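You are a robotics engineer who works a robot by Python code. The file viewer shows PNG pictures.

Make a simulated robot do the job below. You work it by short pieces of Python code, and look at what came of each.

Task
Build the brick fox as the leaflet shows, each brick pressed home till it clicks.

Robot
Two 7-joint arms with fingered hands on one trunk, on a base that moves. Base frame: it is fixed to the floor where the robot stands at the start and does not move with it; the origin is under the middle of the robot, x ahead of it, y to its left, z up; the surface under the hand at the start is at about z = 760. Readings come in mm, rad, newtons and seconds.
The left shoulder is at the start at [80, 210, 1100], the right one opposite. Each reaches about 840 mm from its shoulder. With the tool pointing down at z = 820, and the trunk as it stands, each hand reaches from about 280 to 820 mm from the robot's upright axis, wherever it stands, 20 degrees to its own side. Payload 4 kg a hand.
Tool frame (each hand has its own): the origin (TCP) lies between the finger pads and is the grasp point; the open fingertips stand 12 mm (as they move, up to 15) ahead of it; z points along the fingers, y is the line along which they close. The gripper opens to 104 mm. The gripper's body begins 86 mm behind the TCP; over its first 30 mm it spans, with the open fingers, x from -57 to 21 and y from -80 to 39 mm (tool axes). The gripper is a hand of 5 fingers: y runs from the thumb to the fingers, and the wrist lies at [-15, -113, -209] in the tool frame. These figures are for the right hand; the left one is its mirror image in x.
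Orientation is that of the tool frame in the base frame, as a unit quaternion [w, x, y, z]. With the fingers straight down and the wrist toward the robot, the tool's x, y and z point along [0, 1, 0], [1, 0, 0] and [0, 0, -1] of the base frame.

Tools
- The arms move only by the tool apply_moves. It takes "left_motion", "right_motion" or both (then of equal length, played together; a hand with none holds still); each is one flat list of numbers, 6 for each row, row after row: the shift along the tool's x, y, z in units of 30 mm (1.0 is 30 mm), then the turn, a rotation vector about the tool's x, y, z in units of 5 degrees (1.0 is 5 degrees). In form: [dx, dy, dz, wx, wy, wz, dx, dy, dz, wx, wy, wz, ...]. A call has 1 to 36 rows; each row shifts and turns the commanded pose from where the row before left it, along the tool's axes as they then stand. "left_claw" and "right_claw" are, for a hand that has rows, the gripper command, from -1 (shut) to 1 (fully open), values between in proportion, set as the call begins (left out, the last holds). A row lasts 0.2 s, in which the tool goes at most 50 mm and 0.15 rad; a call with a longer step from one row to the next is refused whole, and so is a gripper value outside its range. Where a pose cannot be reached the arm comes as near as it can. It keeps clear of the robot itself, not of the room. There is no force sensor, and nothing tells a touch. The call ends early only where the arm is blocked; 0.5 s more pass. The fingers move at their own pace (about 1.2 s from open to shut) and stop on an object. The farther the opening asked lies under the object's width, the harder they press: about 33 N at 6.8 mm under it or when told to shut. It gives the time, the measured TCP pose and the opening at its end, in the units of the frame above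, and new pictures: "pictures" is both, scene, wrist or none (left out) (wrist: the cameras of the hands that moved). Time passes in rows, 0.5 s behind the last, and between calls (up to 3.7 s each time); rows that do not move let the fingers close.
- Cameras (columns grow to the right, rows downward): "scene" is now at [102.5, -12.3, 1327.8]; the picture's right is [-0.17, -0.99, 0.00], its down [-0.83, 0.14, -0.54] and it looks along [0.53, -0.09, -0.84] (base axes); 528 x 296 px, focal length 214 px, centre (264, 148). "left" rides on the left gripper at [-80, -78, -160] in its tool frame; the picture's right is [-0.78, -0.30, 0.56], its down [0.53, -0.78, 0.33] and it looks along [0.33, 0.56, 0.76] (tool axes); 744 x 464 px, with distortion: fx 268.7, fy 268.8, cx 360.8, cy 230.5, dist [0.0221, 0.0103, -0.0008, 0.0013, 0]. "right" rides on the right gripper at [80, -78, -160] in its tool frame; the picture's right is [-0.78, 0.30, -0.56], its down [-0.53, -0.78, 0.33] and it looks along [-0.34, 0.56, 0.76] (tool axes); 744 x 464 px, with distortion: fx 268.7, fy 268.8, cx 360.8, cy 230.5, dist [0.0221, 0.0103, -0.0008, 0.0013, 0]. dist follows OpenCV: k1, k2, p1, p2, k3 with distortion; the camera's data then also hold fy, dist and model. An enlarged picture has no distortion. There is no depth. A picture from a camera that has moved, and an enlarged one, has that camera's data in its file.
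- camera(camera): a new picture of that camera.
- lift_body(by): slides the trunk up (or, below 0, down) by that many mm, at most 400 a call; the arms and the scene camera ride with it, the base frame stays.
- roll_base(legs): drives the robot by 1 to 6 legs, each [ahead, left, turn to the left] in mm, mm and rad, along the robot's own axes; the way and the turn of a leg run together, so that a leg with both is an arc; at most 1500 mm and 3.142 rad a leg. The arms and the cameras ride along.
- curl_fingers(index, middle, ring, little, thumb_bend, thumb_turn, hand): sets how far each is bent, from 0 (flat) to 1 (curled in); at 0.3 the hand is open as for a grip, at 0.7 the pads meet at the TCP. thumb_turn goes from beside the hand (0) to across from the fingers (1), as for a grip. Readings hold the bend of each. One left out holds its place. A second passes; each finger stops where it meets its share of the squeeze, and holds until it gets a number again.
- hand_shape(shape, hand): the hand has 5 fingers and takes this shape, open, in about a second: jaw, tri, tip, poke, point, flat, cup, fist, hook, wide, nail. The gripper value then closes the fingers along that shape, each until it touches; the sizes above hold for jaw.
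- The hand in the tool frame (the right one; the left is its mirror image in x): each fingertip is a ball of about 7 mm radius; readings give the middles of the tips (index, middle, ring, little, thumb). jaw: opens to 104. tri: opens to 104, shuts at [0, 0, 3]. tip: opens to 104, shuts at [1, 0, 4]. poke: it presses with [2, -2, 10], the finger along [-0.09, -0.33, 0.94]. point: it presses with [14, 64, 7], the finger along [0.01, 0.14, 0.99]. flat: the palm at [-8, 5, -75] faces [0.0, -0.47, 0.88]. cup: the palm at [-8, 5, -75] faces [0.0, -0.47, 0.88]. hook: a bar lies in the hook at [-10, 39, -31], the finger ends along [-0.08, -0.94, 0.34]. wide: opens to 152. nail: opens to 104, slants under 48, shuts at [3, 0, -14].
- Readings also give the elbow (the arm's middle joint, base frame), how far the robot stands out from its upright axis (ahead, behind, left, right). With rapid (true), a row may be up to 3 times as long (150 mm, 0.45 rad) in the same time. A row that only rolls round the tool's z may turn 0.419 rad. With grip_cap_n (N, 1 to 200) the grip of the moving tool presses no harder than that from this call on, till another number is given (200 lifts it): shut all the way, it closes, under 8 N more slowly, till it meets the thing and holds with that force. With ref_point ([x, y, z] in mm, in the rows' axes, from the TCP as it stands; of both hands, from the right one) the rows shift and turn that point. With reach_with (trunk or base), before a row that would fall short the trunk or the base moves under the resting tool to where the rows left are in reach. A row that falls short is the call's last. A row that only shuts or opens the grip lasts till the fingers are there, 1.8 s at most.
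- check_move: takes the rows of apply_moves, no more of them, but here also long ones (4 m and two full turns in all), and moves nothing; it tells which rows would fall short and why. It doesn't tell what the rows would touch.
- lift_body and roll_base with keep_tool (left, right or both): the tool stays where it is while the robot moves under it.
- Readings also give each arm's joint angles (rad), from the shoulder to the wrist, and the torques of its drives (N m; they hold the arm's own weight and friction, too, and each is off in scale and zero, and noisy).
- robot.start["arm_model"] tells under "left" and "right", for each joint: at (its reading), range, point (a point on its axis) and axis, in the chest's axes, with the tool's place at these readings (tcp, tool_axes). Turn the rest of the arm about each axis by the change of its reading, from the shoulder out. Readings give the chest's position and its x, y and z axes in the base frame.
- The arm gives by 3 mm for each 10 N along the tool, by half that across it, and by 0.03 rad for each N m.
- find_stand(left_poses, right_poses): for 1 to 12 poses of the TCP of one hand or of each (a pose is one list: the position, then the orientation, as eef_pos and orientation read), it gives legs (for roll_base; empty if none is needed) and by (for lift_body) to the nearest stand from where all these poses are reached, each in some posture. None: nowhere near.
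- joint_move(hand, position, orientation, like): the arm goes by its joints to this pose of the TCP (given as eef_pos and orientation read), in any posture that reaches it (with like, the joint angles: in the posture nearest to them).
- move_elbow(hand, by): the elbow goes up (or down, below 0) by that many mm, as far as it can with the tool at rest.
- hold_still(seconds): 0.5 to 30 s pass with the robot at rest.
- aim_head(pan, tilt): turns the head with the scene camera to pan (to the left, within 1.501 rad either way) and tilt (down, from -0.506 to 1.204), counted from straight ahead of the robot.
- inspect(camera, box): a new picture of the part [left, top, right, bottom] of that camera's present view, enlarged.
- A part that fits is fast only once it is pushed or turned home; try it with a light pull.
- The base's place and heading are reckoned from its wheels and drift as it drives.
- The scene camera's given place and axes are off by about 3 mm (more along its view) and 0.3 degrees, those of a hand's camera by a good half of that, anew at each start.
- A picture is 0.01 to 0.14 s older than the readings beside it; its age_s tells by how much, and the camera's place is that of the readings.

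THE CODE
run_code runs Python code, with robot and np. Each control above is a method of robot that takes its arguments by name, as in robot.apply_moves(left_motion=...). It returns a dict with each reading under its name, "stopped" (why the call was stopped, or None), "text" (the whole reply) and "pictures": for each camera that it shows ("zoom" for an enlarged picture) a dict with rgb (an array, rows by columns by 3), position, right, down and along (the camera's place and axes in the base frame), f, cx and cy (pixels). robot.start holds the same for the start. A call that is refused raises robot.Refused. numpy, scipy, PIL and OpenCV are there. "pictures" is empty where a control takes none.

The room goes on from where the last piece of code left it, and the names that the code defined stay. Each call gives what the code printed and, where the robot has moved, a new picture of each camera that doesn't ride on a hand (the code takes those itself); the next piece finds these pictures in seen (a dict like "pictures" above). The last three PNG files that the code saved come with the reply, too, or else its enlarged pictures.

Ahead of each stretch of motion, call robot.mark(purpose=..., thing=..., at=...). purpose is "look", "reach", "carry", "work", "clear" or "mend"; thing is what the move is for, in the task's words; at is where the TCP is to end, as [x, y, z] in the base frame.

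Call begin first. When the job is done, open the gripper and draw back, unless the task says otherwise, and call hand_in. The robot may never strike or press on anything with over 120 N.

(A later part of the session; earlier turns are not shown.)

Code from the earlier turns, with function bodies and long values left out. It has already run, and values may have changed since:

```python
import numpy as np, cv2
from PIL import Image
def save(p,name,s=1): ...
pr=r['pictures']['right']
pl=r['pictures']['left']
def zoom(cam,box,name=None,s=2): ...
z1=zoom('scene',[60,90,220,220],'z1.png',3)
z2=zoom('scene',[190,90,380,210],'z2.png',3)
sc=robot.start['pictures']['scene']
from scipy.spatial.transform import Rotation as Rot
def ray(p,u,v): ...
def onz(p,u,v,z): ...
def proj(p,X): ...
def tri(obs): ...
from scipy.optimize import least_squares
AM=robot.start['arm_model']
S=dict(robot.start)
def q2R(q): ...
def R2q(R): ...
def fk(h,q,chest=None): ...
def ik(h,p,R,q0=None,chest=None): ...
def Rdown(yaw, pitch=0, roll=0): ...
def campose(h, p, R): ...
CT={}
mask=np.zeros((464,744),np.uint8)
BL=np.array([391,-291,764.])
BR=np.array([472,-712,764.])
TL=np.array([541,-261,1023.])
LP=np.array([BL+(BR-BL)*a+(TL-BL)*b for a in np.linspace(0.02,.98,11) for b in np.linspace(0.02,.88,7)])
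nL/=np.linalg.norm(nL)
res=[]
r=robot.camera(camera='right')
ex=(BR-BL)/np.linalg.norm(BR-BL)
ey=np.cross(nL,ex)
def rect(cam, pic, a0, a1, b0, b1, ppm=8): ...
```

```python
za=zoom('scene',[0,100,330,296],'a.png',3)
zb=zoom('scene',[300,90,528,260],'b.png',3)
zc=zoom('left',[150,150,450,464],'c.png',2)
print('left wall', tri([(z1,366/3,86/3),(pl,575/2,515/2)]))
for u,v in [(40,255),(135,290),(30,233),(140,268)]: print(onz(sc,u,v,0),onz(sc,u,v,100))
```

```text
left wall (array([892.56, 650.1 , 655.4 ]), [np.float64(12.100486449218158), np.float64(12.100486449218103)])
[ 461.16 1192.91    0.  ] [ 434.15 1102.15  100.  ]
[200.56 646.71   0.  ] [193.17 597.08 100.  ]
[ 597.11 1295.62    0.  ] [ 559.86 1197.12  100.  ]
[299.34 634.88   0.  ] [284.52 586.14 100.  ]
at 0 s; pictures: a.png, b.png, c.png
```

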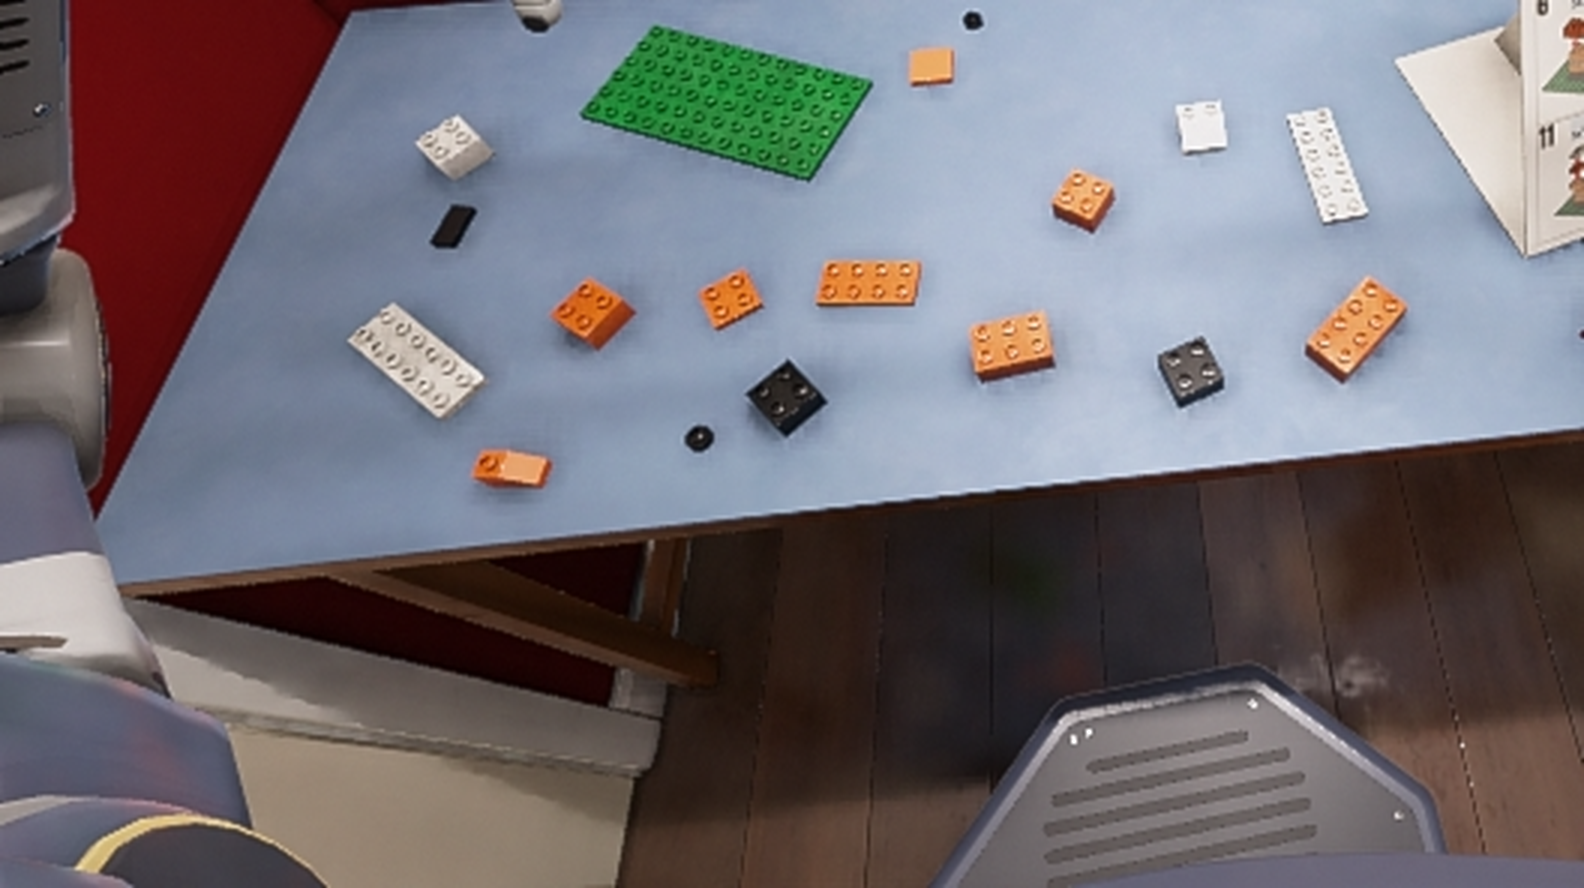

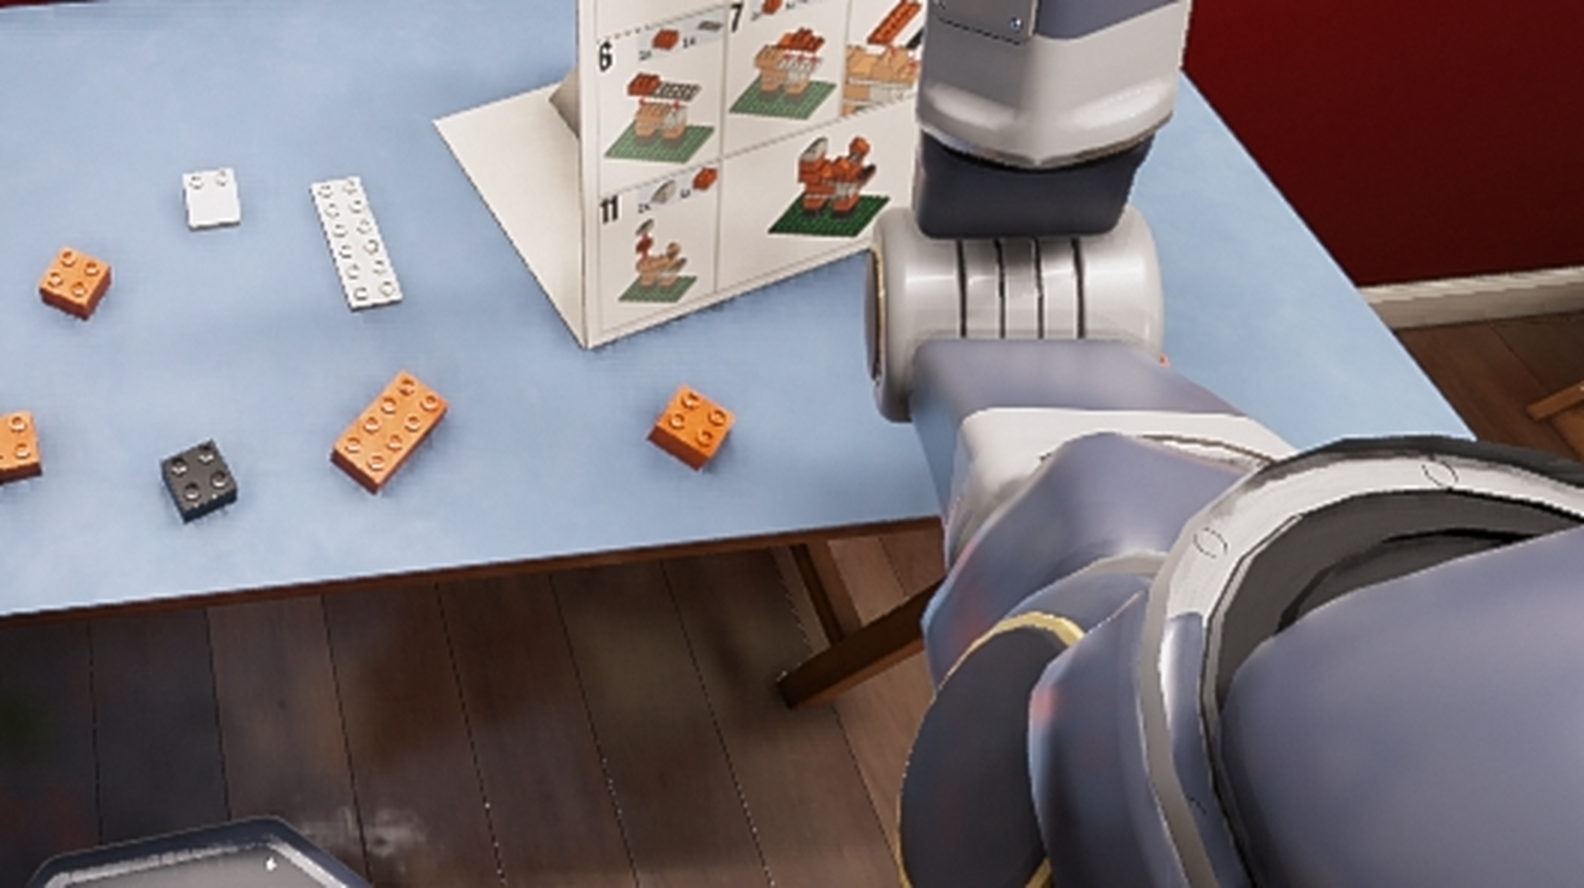

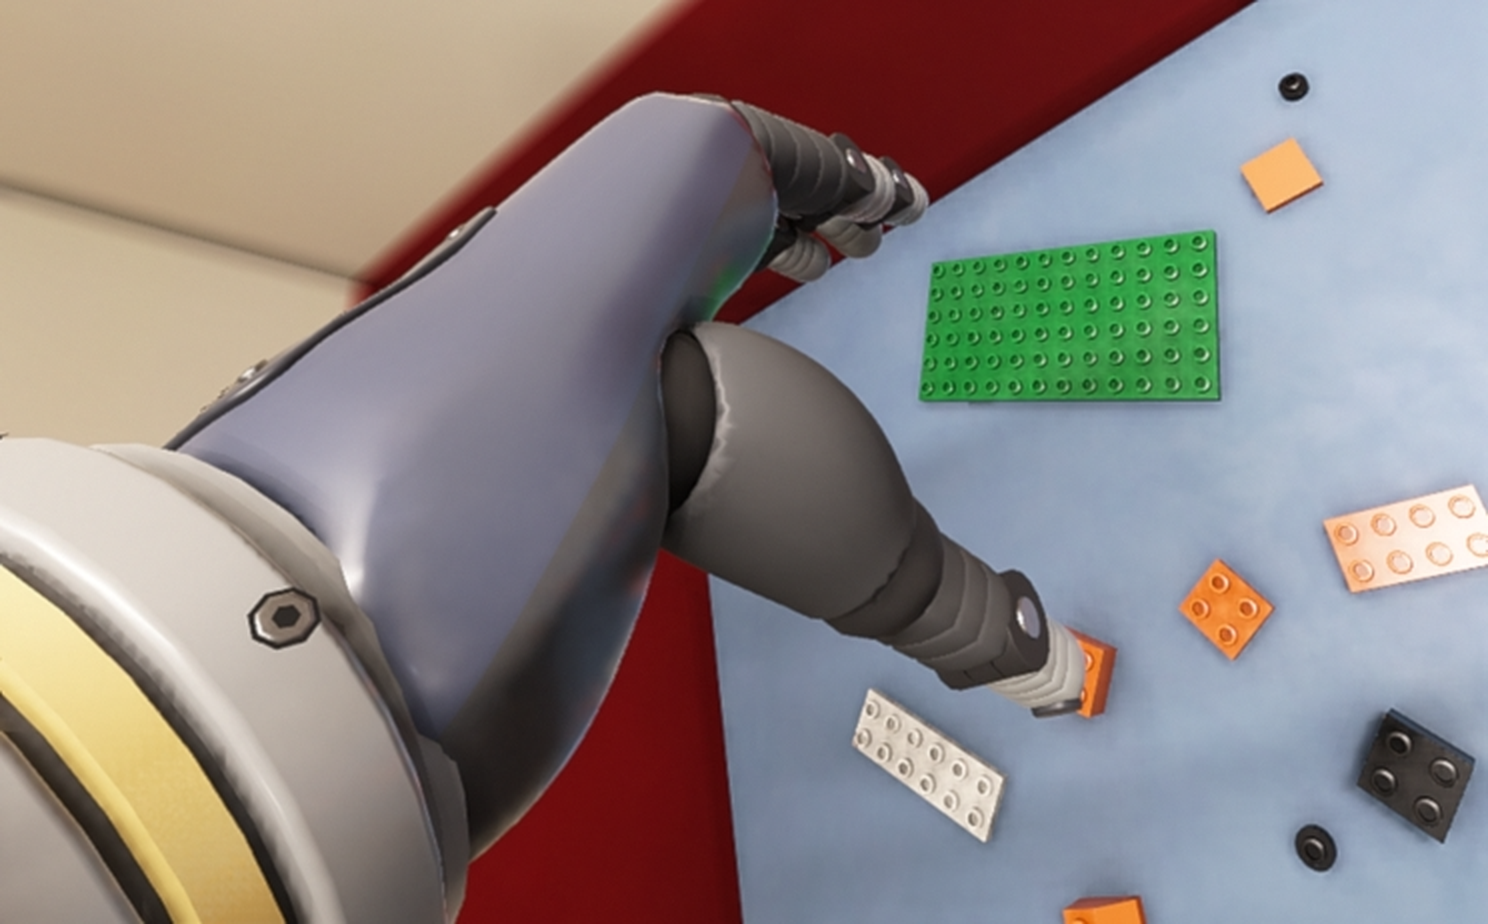

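```python
ZT=760.
def two(p,a,b,z,s=3):
    A=onz(p,a[0]/s,a[1]/s,z);B=onz(p,b[0]/s,b[1]/s,z); return A,B
def frm(p,studs,z,d=(0,1)):
    P=np.array([onz(p,u/3,v/3,z) for u,v in studs]); c=P.mean(0); e=P[d[1]]-P[d[0]]
    return np.r_[c[:2],np.degrees(np.arctan2(e[1],e[0]))],np.linalg.norm(e)
raw={
'white22':(z1,[(515,258),(480,279),(497,294),(531,274)],22.5),
'wplateA':(z1,[(533,639),(417,545),(383,575),(499,670)],9.6),
'orangeA':(z1,[(717,504),(686,535),(713,551),(745,521)],22.5),
'oplate22':(z1,[(944,491),(908,509),(921,537),(957,517)],9.6),
'oplate24':(z1,[(1201,473),(1091,474),(1085,506),(1195,505)],9.6),
'blackA':(z1,[(1019,631),(983,658),(1007,683),(1042,656)],22.5),
'o23':(z1,[(1394,553),(1317,569),(1323,604),(1401,588)],22.5),
'orangeB':(z2,[(442,364),(423,395),(458,406),(477,380)],22.5),
'blackB':(z2,[(637,642),(599,659),(618,695),(657,678)],22.5),
'o24':(z2,[(923,544),(846,627),(879,653),(955,569)],22.5),
'orangeC':(z2,[(1325,566),(1305,594),(1344,618),(1364,589)],22.5),
'wplateB':(z2,[(858,413),(807,269),(840,264),(895,407)],9.6),
'otile':(z1,[(1272,140),(1211,143),(1207,191),(1273,188)],6.4),
'btile':(z1,[(522,435),(553,379),(517,378),(485,432)],6.4),
'slopeA':(z1,[(568,766),(600,767)],22.5),
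'wslope':(z2,[(659,251),(624,256)],22.5),
'eyeA':(z1,[(888,723),(889,723)],9.6),'eyeB':(z1,[(1301,96),(1302,96)],9.6)}
for k,(p,s,h) in raw.items(): print(k,*frm(p,s,ZT+h))

CMD={h:(np.array(S[h+'_eef_pos'],float),q2R(S[h+'_orientation'])) for h in ('left','right')}
def meas(h): return np.array(S[h+'_eef_pos'],float),q2R(S[h+'_orientation'])
def rotang(A,B): return np.linalg.norm(Rot.from_matrix(A.T@B).as_rotvec())
def slerp(A,B,t): return A@Rot.from_rotvec(t*Rot.from_matrix(A.T@B).as_rotvec()).as_matrix()
def path(h,wps,v=40,w=0.13,blend=25,start=None,n=None):
    """poses per row through waypoints [(p,R)], corners rounded, eased"""
    P=[CMD[h] if start is None else start]+[(np.array(p,float),R) for p,R in wps]
    pts=[];
    for (a,A),(b,B) in zip(P[:-1],P[1:]):
        L=max(np.linalg.norm(b-a),rotang(A,B)*v/w,1e-3); m=max(1,int(np.ceil(L/1.0)))
        for t in np.arange(m)/m: pts.append((a+(b-a)*t,slerp(A,B,t)))
    pts.append(P[-1]); N=len(pts)
    pos=np.array([p for p,_ in pts]); k=int(blend)
    if k>0 and len(P)>2:
        sm=pos.copy()
        for i in range(N):
            kk=min(k,i,N-1-i); sm[i]=pos[i-kk:i+kk+1].mean(0)
        pos=sm
    L=N-1
    if n is None: n=max(1,int(np.ceil(L/v+(1.2 if L>v*0.6 else 0))))
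    vel=np.minimum(1,np.minimum(np.arange(n)+0.7,n-np.arange(n)-0.5)/1.5); s=np.cumsum(vel)/vel.sum()*L
    out=[]
    for x in s:
        i=min(int(x),N-2); t=x-i
        out.append((pos[i]*(1-t)+pos[i+1]*t,slerp(pts[i][1],pts[i+1][1],t)))
    out[-1]=P[-1]
    return out
def torows(h,poses,start=None):
    p,R=CMD[h] if start is None else start; rows=[]
    for b,B in poses:
        rows+=list(R.T@(b-p)/30)+list(np.degrees(Rot.from_matrix(R.T@B).as_rotvec())/5); p,R=b,B
    return [float(x) for x in rows]
def yawof(R): return np.degrees(np.arctan2(R[1,1],R[0,1]))
LOG=[]
def upd(r):
    for k,v in r.items():
        if k not in('pictures','text'): S[k]=v
    LOG.append({k:v for k,v in r.items() if k not in('pictures',)})
def show(h):
    p,R=meas(h); c,C=CMD[h]
    print(h,'t',S['t'],'pos',p,'yaw %.1f'%yawof(R),'meas-cmd',p-c,np.degrees(Rot.from_matrix(R@C.T).as_rotvec()),'gap',S[h+'_finger_gap'],'elbow',S[h+'_elbow'],'stopped',S.get('stopped'))
def play(left=None,right=None,**kw):
    a={};d={'left':left,'right':right}
    n=max(len(x) for x in d.values() if x)
    for h,x in d.items():
        if x:
            x=list(x)+[x[-1]]*(n-len(x)); a[h+'_motion']=torows(h,x)
    r=robot.apply_moves(**a,**kw); upd(r)
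    for h,x in d.items():
        if x: CMD[h]=x[-1]; show(h)
    if r['stopped']: print(r['text'])
    return r
def chk(left=None,right=None):
    a={};d={'left':left,'right':right}
    n=max(len(x) for x in d.values() if x)
    for h,x in d.items():
        if x:
            x=list(x)+[x[-1]]*(n-len(x)); a[h+'_motion']=torows(h,x)
    r=robot.check_move(**a); print(r['text']); return r
```

```text
white22 [605.96 438.08 128.15] 16.727938521519153
wplateA [439.23 427.13  47.39] 79.64639107392266
orangeA [450.89 319.65 141.78] 16.71402080519354
oplate22 [450.23 236.29 113.9 ] 15.979192453905886
oplate24 [446.65 146.9   80.7 ] 48.1941234207558
blackA [370.2  193.58 124.9 ] 16.425340915700502
o23 [381.03  55.58  93.39] 31.91935506267415
orangeB [483.3   -0.05 146.59] 17.155736623821657
blackB [344.88 -51.46 106.2 ] 15.84465714103819
o24 [ 355.87 -159.69  127.67] 48.44302631897042
orangeC [ 329.7  -324.27  129.1 ] 16.04767456907773
wplateB [ 488.73 -173.96    2.5 ] 79.17733911963947
otile [631.55 100.55  83.91] 31.132872253042674
btile [541.58 427.43 -13.31] 30.187114115363556
slopeA [ 352.59  352.06 -101.71] 12.354128954002253
wslope [539.35 -90.97  90.47] 15.694803059634566
eyeA [356.3  245.44 -99.9 ] 0.3967166267708013
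eyeB [671.55  67.33 -99.89] 0.5231306673283334
at 0 s; pictures: none, as the robot has not moved
```

```python
p0,R0=CMD['right']
pp=path('right',[(p0+[-4,0,50],Rdown(0,-5)),([430,-285,1055],Rdown(-25,-12)),([350,-290,985],Rdown(-62,-12))],v=35,blend=18)
q=None
for p,R in pp:
    q,e=ik('right',p,R,q); print(p,round(yawof(R)),q,round(e,1),fk('right',q)[2][3])
chk(right=pp)
c=campose('right',*pp[-1]); print(proj(c,[BL,BR,TL,TL+BR-BL,[330,-600,770],[330,-450,770]]))
```

```text
[ 512.52 -291.2  1018.1 ] 0 [ 0.67  1.13 -0.45  1.76  0.67 -2.01  0.24] 0.0 [ 281.63 -379.81  955.37]
[ 508.34 -291.05 1046.81] 0 [ 0.7   1.2  -0.45  1.78  0.73 -2.01  0.28] 0.0 [ 283.46 -392.16  974.21]
[ 491.24 -289.76 1053.77] -6 [ 0.79  1.25 -0.56  1.88  0.79 -2.01  0.46] 0.0 [ 269.46 -415.15  988.5 ]
[ 470.25 -288.13 1054.19] -12 [ 0.89  1.31 -0.68  1.99  0.84 -2.01  0.68] 0.0 [ 250.58 -439.94 1008.06]
[ 449.26 -286.5  1054.61] -19 [ 0.98  1.41 -0.78  2.09  0.92 -2.01  0.92] 0.0 [ 231.58 -462.29 1038.31]
[ 429.44 -285.35 1052.53] -26 [ 1.05  1.53 -0.88  2.17  1.   -2.01  1.16] 0.0 [ 213.96 -478.06 1074.98]
[ 414.01 -286.   1041.01] -32 [ 1.1   1.64 -0.98  2.22  1.07 -2.01  1.39] 0.0 [ 201.71 -484.81 1109.44]
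[ 399.24 -286.92 1028.09] -39 [ 1.11  1.75 -1.08  2.26  1.14 -2.01  1.61] 0.0 [ 194.7  -484.52 1143.53]
[ 384.47 -287.85 1015.16] -46 [ 1.11  1.85 -1.17  2.29  1.23 -2.01  1.84] 0.0 [ 193.1  -477.99 1176.02]
[ 369.7  -288.77 1002.23] -53 [ 1.08  1.95 -1.26  2.31  1.32 -2.01  2.05] 0.0 [ 196.56 -466.87 1203.93]
[ 354.92 -289.69  989.31] -60 [ 1.03  2.02 -1.36  2.32  1.4  -2.01  2.25] 0.0 [ 204.09 -453.39 1225.35]
[ 350. -290.  985.] -62 [ 1.01  2.04 -1.39  2.32  1.43 -2.01  2.32] 0.0 [ 207.3  -448.76 1230.89]
right hand would fall short: row 9, 10, 11, 12 (row 9: the arm would meet the robot's body; short by 18.0 mm and 0.105 rad; another posture of the arm reaches the last pose; with reach_with the robot looks for a place from which the rows are in reach)
right fingertips at the last pose, as now bent (base frame): [[382.0, -338.0, 995.0], [368.0, -347.0, 995.0], [353.0, -354.0, 998.0], [336.0, -356.0, 1017.0], [323.0, -240.0, 972.0]]
[[227.81 322.86]
 [363.27 189.07]
 [153.22   5.19]
 [393.22  39.31]
 [378.54 253.47]
 [336.66 291.56]]
at 0 s; pictures: scene
```

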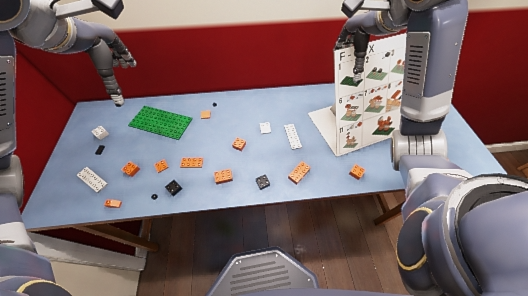

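```python
pp=path('right',[(p0+[-3,6,34],Rdown(0,-3)),([488,-175,1040],Rdown(3,-3)),([345,-54,850],Rdown(16))],v=38,blend=15)
r=chk(right=pp)
if 'short' not in r['text']:
    robot.mark(purpose='reach',thing='black 2x2 brick',at=[345,-54,850])
    r=play(right=pp); print(r['text'])
```

```text
every row is in reach
right fingertips at the last pose, as now bent (base frame): [[399.0, -33.0, 848.0], [405.0, -49.0, 847.0], [410.0, -65.0, 851.0], [412.0, -80.0, 870.0], [289.0, -71.0, 849.0]]
right t 3.1 pos [344.8 -53.7 850.6] yaw 16.0 meas-cmd [-0.2  0.3  0.6] [-0.12 -0.34  0.01] gap 103.7 elbow [292.8, -379.7, 972.5] stopped None
t: 3.1
left_eef_pos: [492.0, 203.3, 1042.0]
left_orientation: [-0.001, 0.707, 0.707, -0.001]
left_finger_gap: 103.6
left_shape: jaw
left_bend: [0.3, 0.3, 0.3, 0.3, 0.3, 0.97]
left_fingertips: [[-5.8, 57.9, 3.2], [10.6, 59.4, 3.8], [27.4, 59.0, -0.2], [42.3, 56.5, -18.9], [-0.1, -59.5, 2.5]]
left_joint angles: [0.654, 1.361, -0.714, 1.834, 0.929, -2.016, 0.675]
left_joint torques: [-0.3, 11.88, 3.17, 0.69, -0.35, 0.87, 0.1]
left_elbow: [300.4, 396.5, 1022.7]
right_eef_pos: [344.8, -53.7, 850.6]
right_orientation: [0.003, 0.602, 0.799, 0.001]
right_finger_gap: 103.7
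right_shape: jaw
right_bend: [0.3, 0.3, 0.3, 0.3, 0.3, 0.97]
right_fingertips: [[6.1, 57.7, 2.7], [-10.6, 58.4, 5.0], [-28.5, 58.9, -0.2], [-43.4, 57.1, -19.2], [-0.3, -58.9, 3.0]]
right_joint angles: [0.611, 1.136, -1.613, 2.349, 0.574, -1.7, 1.285]
right_joint torques: [0.17, 7.03, 3.9, 1.96, -0.79, 0.1, 0.05]
right_elbow: [292.8, -379.7, 972.5]
right joints allow a turn about the tool's z of: [1.396, -4.363]
trunk travel left (down, up): [-475.0, 365.0]
robot x, y, heading: [-1.5, 0.4, 0.001]
stands out: [568.0, 270.0, 473.0, 450.0]
chest position: [2.5, -0.5, 1098.3]
chest axes: [[1.0, -0.0001, -0.0024], [0.0001, 1.0, -0.0002], [0.0024, 0.0002, 1.0]]
head pan, tilt: [-0.173, 0.995]
at 3 s; pictures: scene
```

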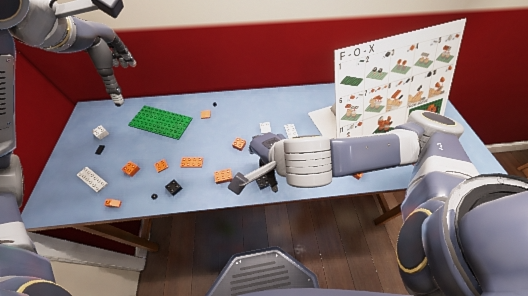

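```python
sc=seen['scene']
def cell(i,j,ppm=7): return rect('scene',sc,8+82*j,8+82*(j+1)+2,180-88*i,180-88*i+90,ppm)
Image.fromarray(np.hstack([cell(0,j) for j in (1,2,3)])).save('a.png')
Image.fromarray(np.hstack([cell(0,4),cell(1,0),cell(1,1)])).save('b.png')
Image.fromarray(np.hstack([cell(1,j) for j in (2,3,4)])).save('c.png')
```

```text
at 3 s; pictures: a.png, b.png, c.png
```

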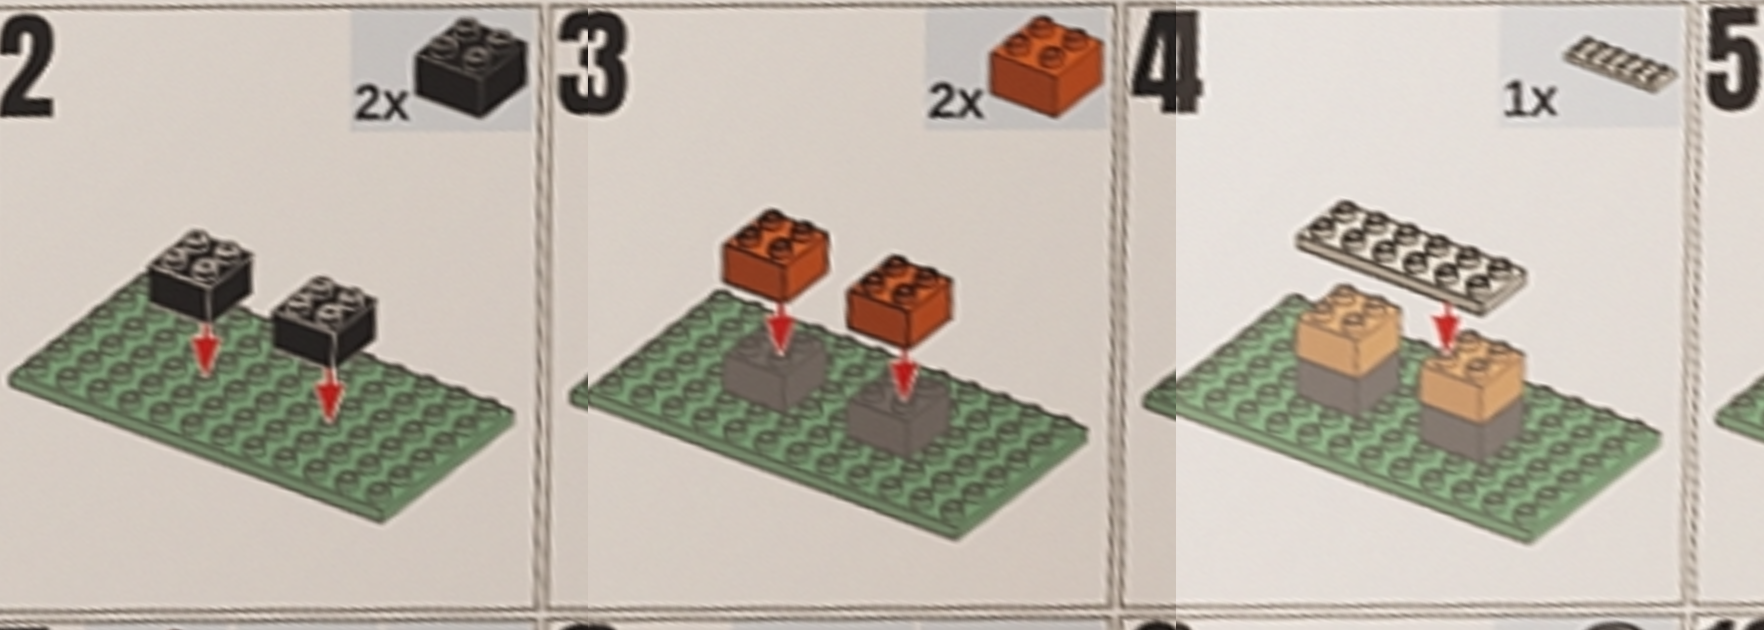

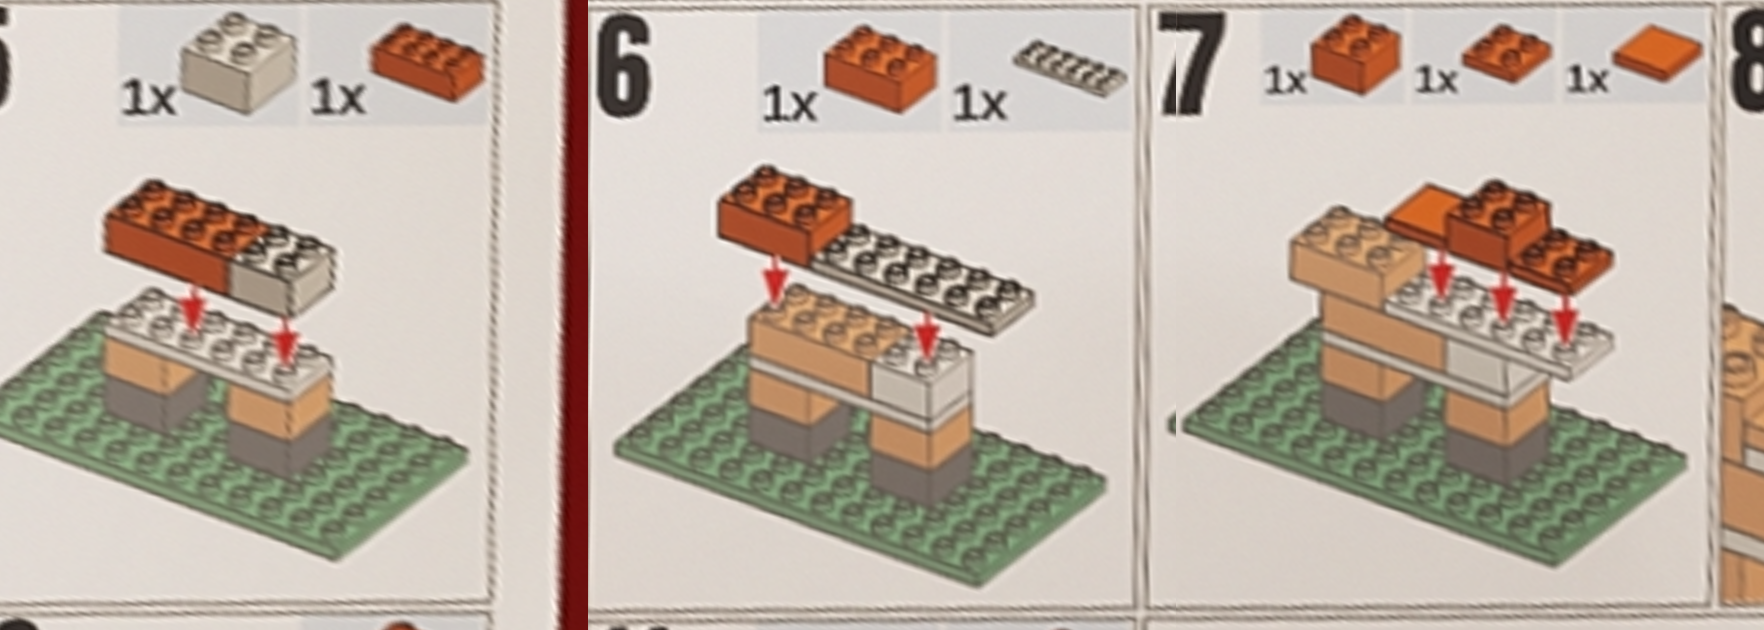

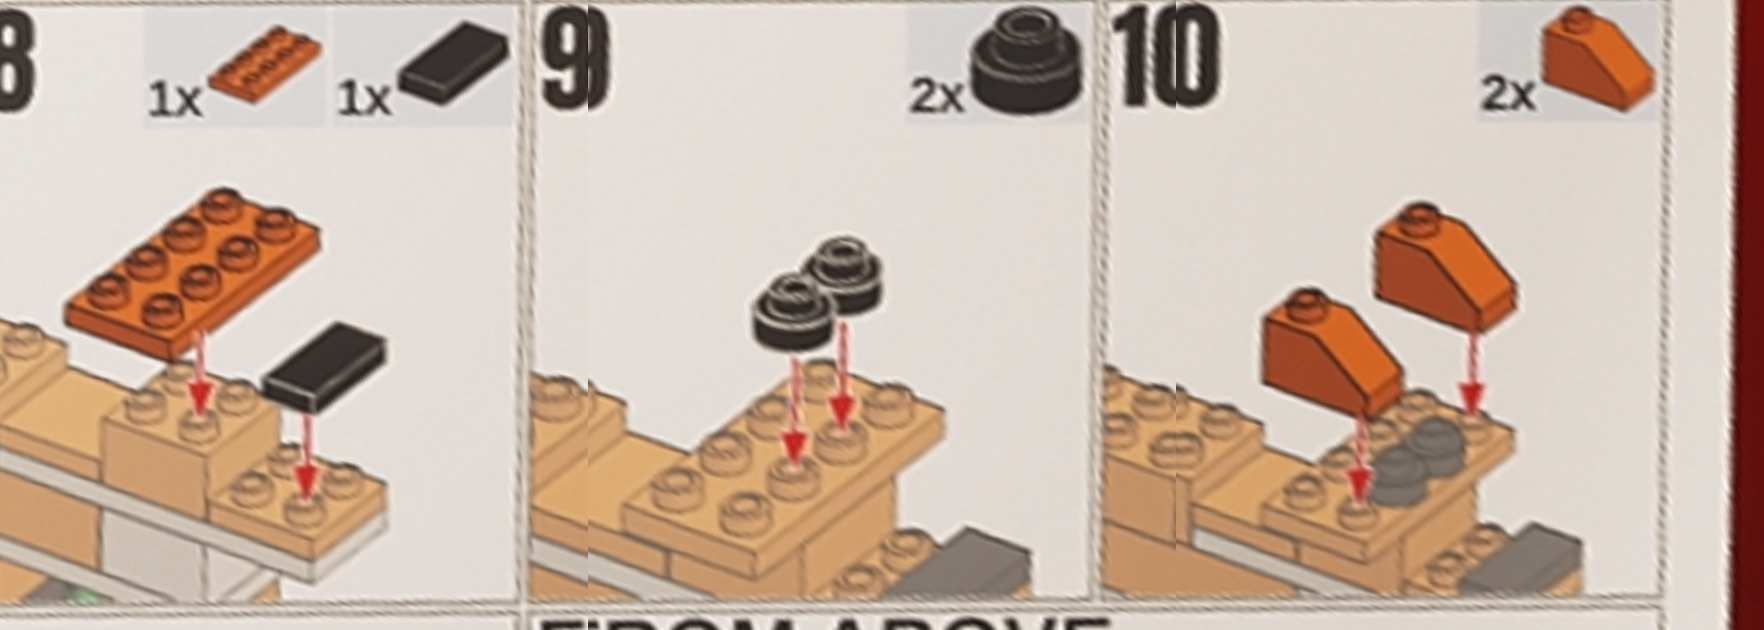

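```python
def cam(name): return robot.camera(camera=name)['pictures'][name]
pr=cam('right'); save(pr,'r.png',2)
p,R=meas('right'); print(R.T@(pr['position']-p),R.T@pr['along'],R.T@pr['right'])
def zoomat(name,X,rad=40,pic=None,maxz=6):
    pic=pic or cam(name); H,W=pic['rgb'].shape[:2]
    X=np.array(X,float); uv=proj(pic,[X+rad*np.array(d) for d in [pic['right'],-np.array(pic['right']),pic['down'],-np.array(pic['down'])]])
    c=proj(pic,X)[0]; hw=max(np.abs(uv[:,0]-c[0]).max(),W/maxz/2); hh=max(np.abs(uv[:,1]-c[1]).max(),H/maxz/2)
    c[0]=np.clip(c[0],hw,W-hw); c[1]=np.clip(c[1],hh,H-hh)
    return zoom(name,[max(0,int(round(c[0]-hw))),max(0,int(round(c[1]-hh))),min(W,int(round(c[0]+hw))),min(H,int(round(c[1]+hh)))])
zb=zoomat('right',[345,-51,772],30,pr); save(zb,'a.png',2); print({k:v for k,v in zb.items() if k!='rgb'})
zo=zoomat('right',[381,55,772],35,pr); save(zo,'b.png',2)
```

```text
[  79.21  -76.36 -159.88] [-0.33  0.56  0.76] [-0.78  0.3  -0.56]
{'position': array([ 248.6,    1.7, 1009.8]), 'right': array([ 0.5 , -0.66,  0.56]), 'down': array([-0.6 , -0.73, -0.33]), 'along': array([ 0.63, -0.17, -0.76]), 'f': 1616.4, 'cx': 694.6, 'cy': -159.0, 'age_s': 0.039}
at 3 s; pictures: r.png, a.png, b.png
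```

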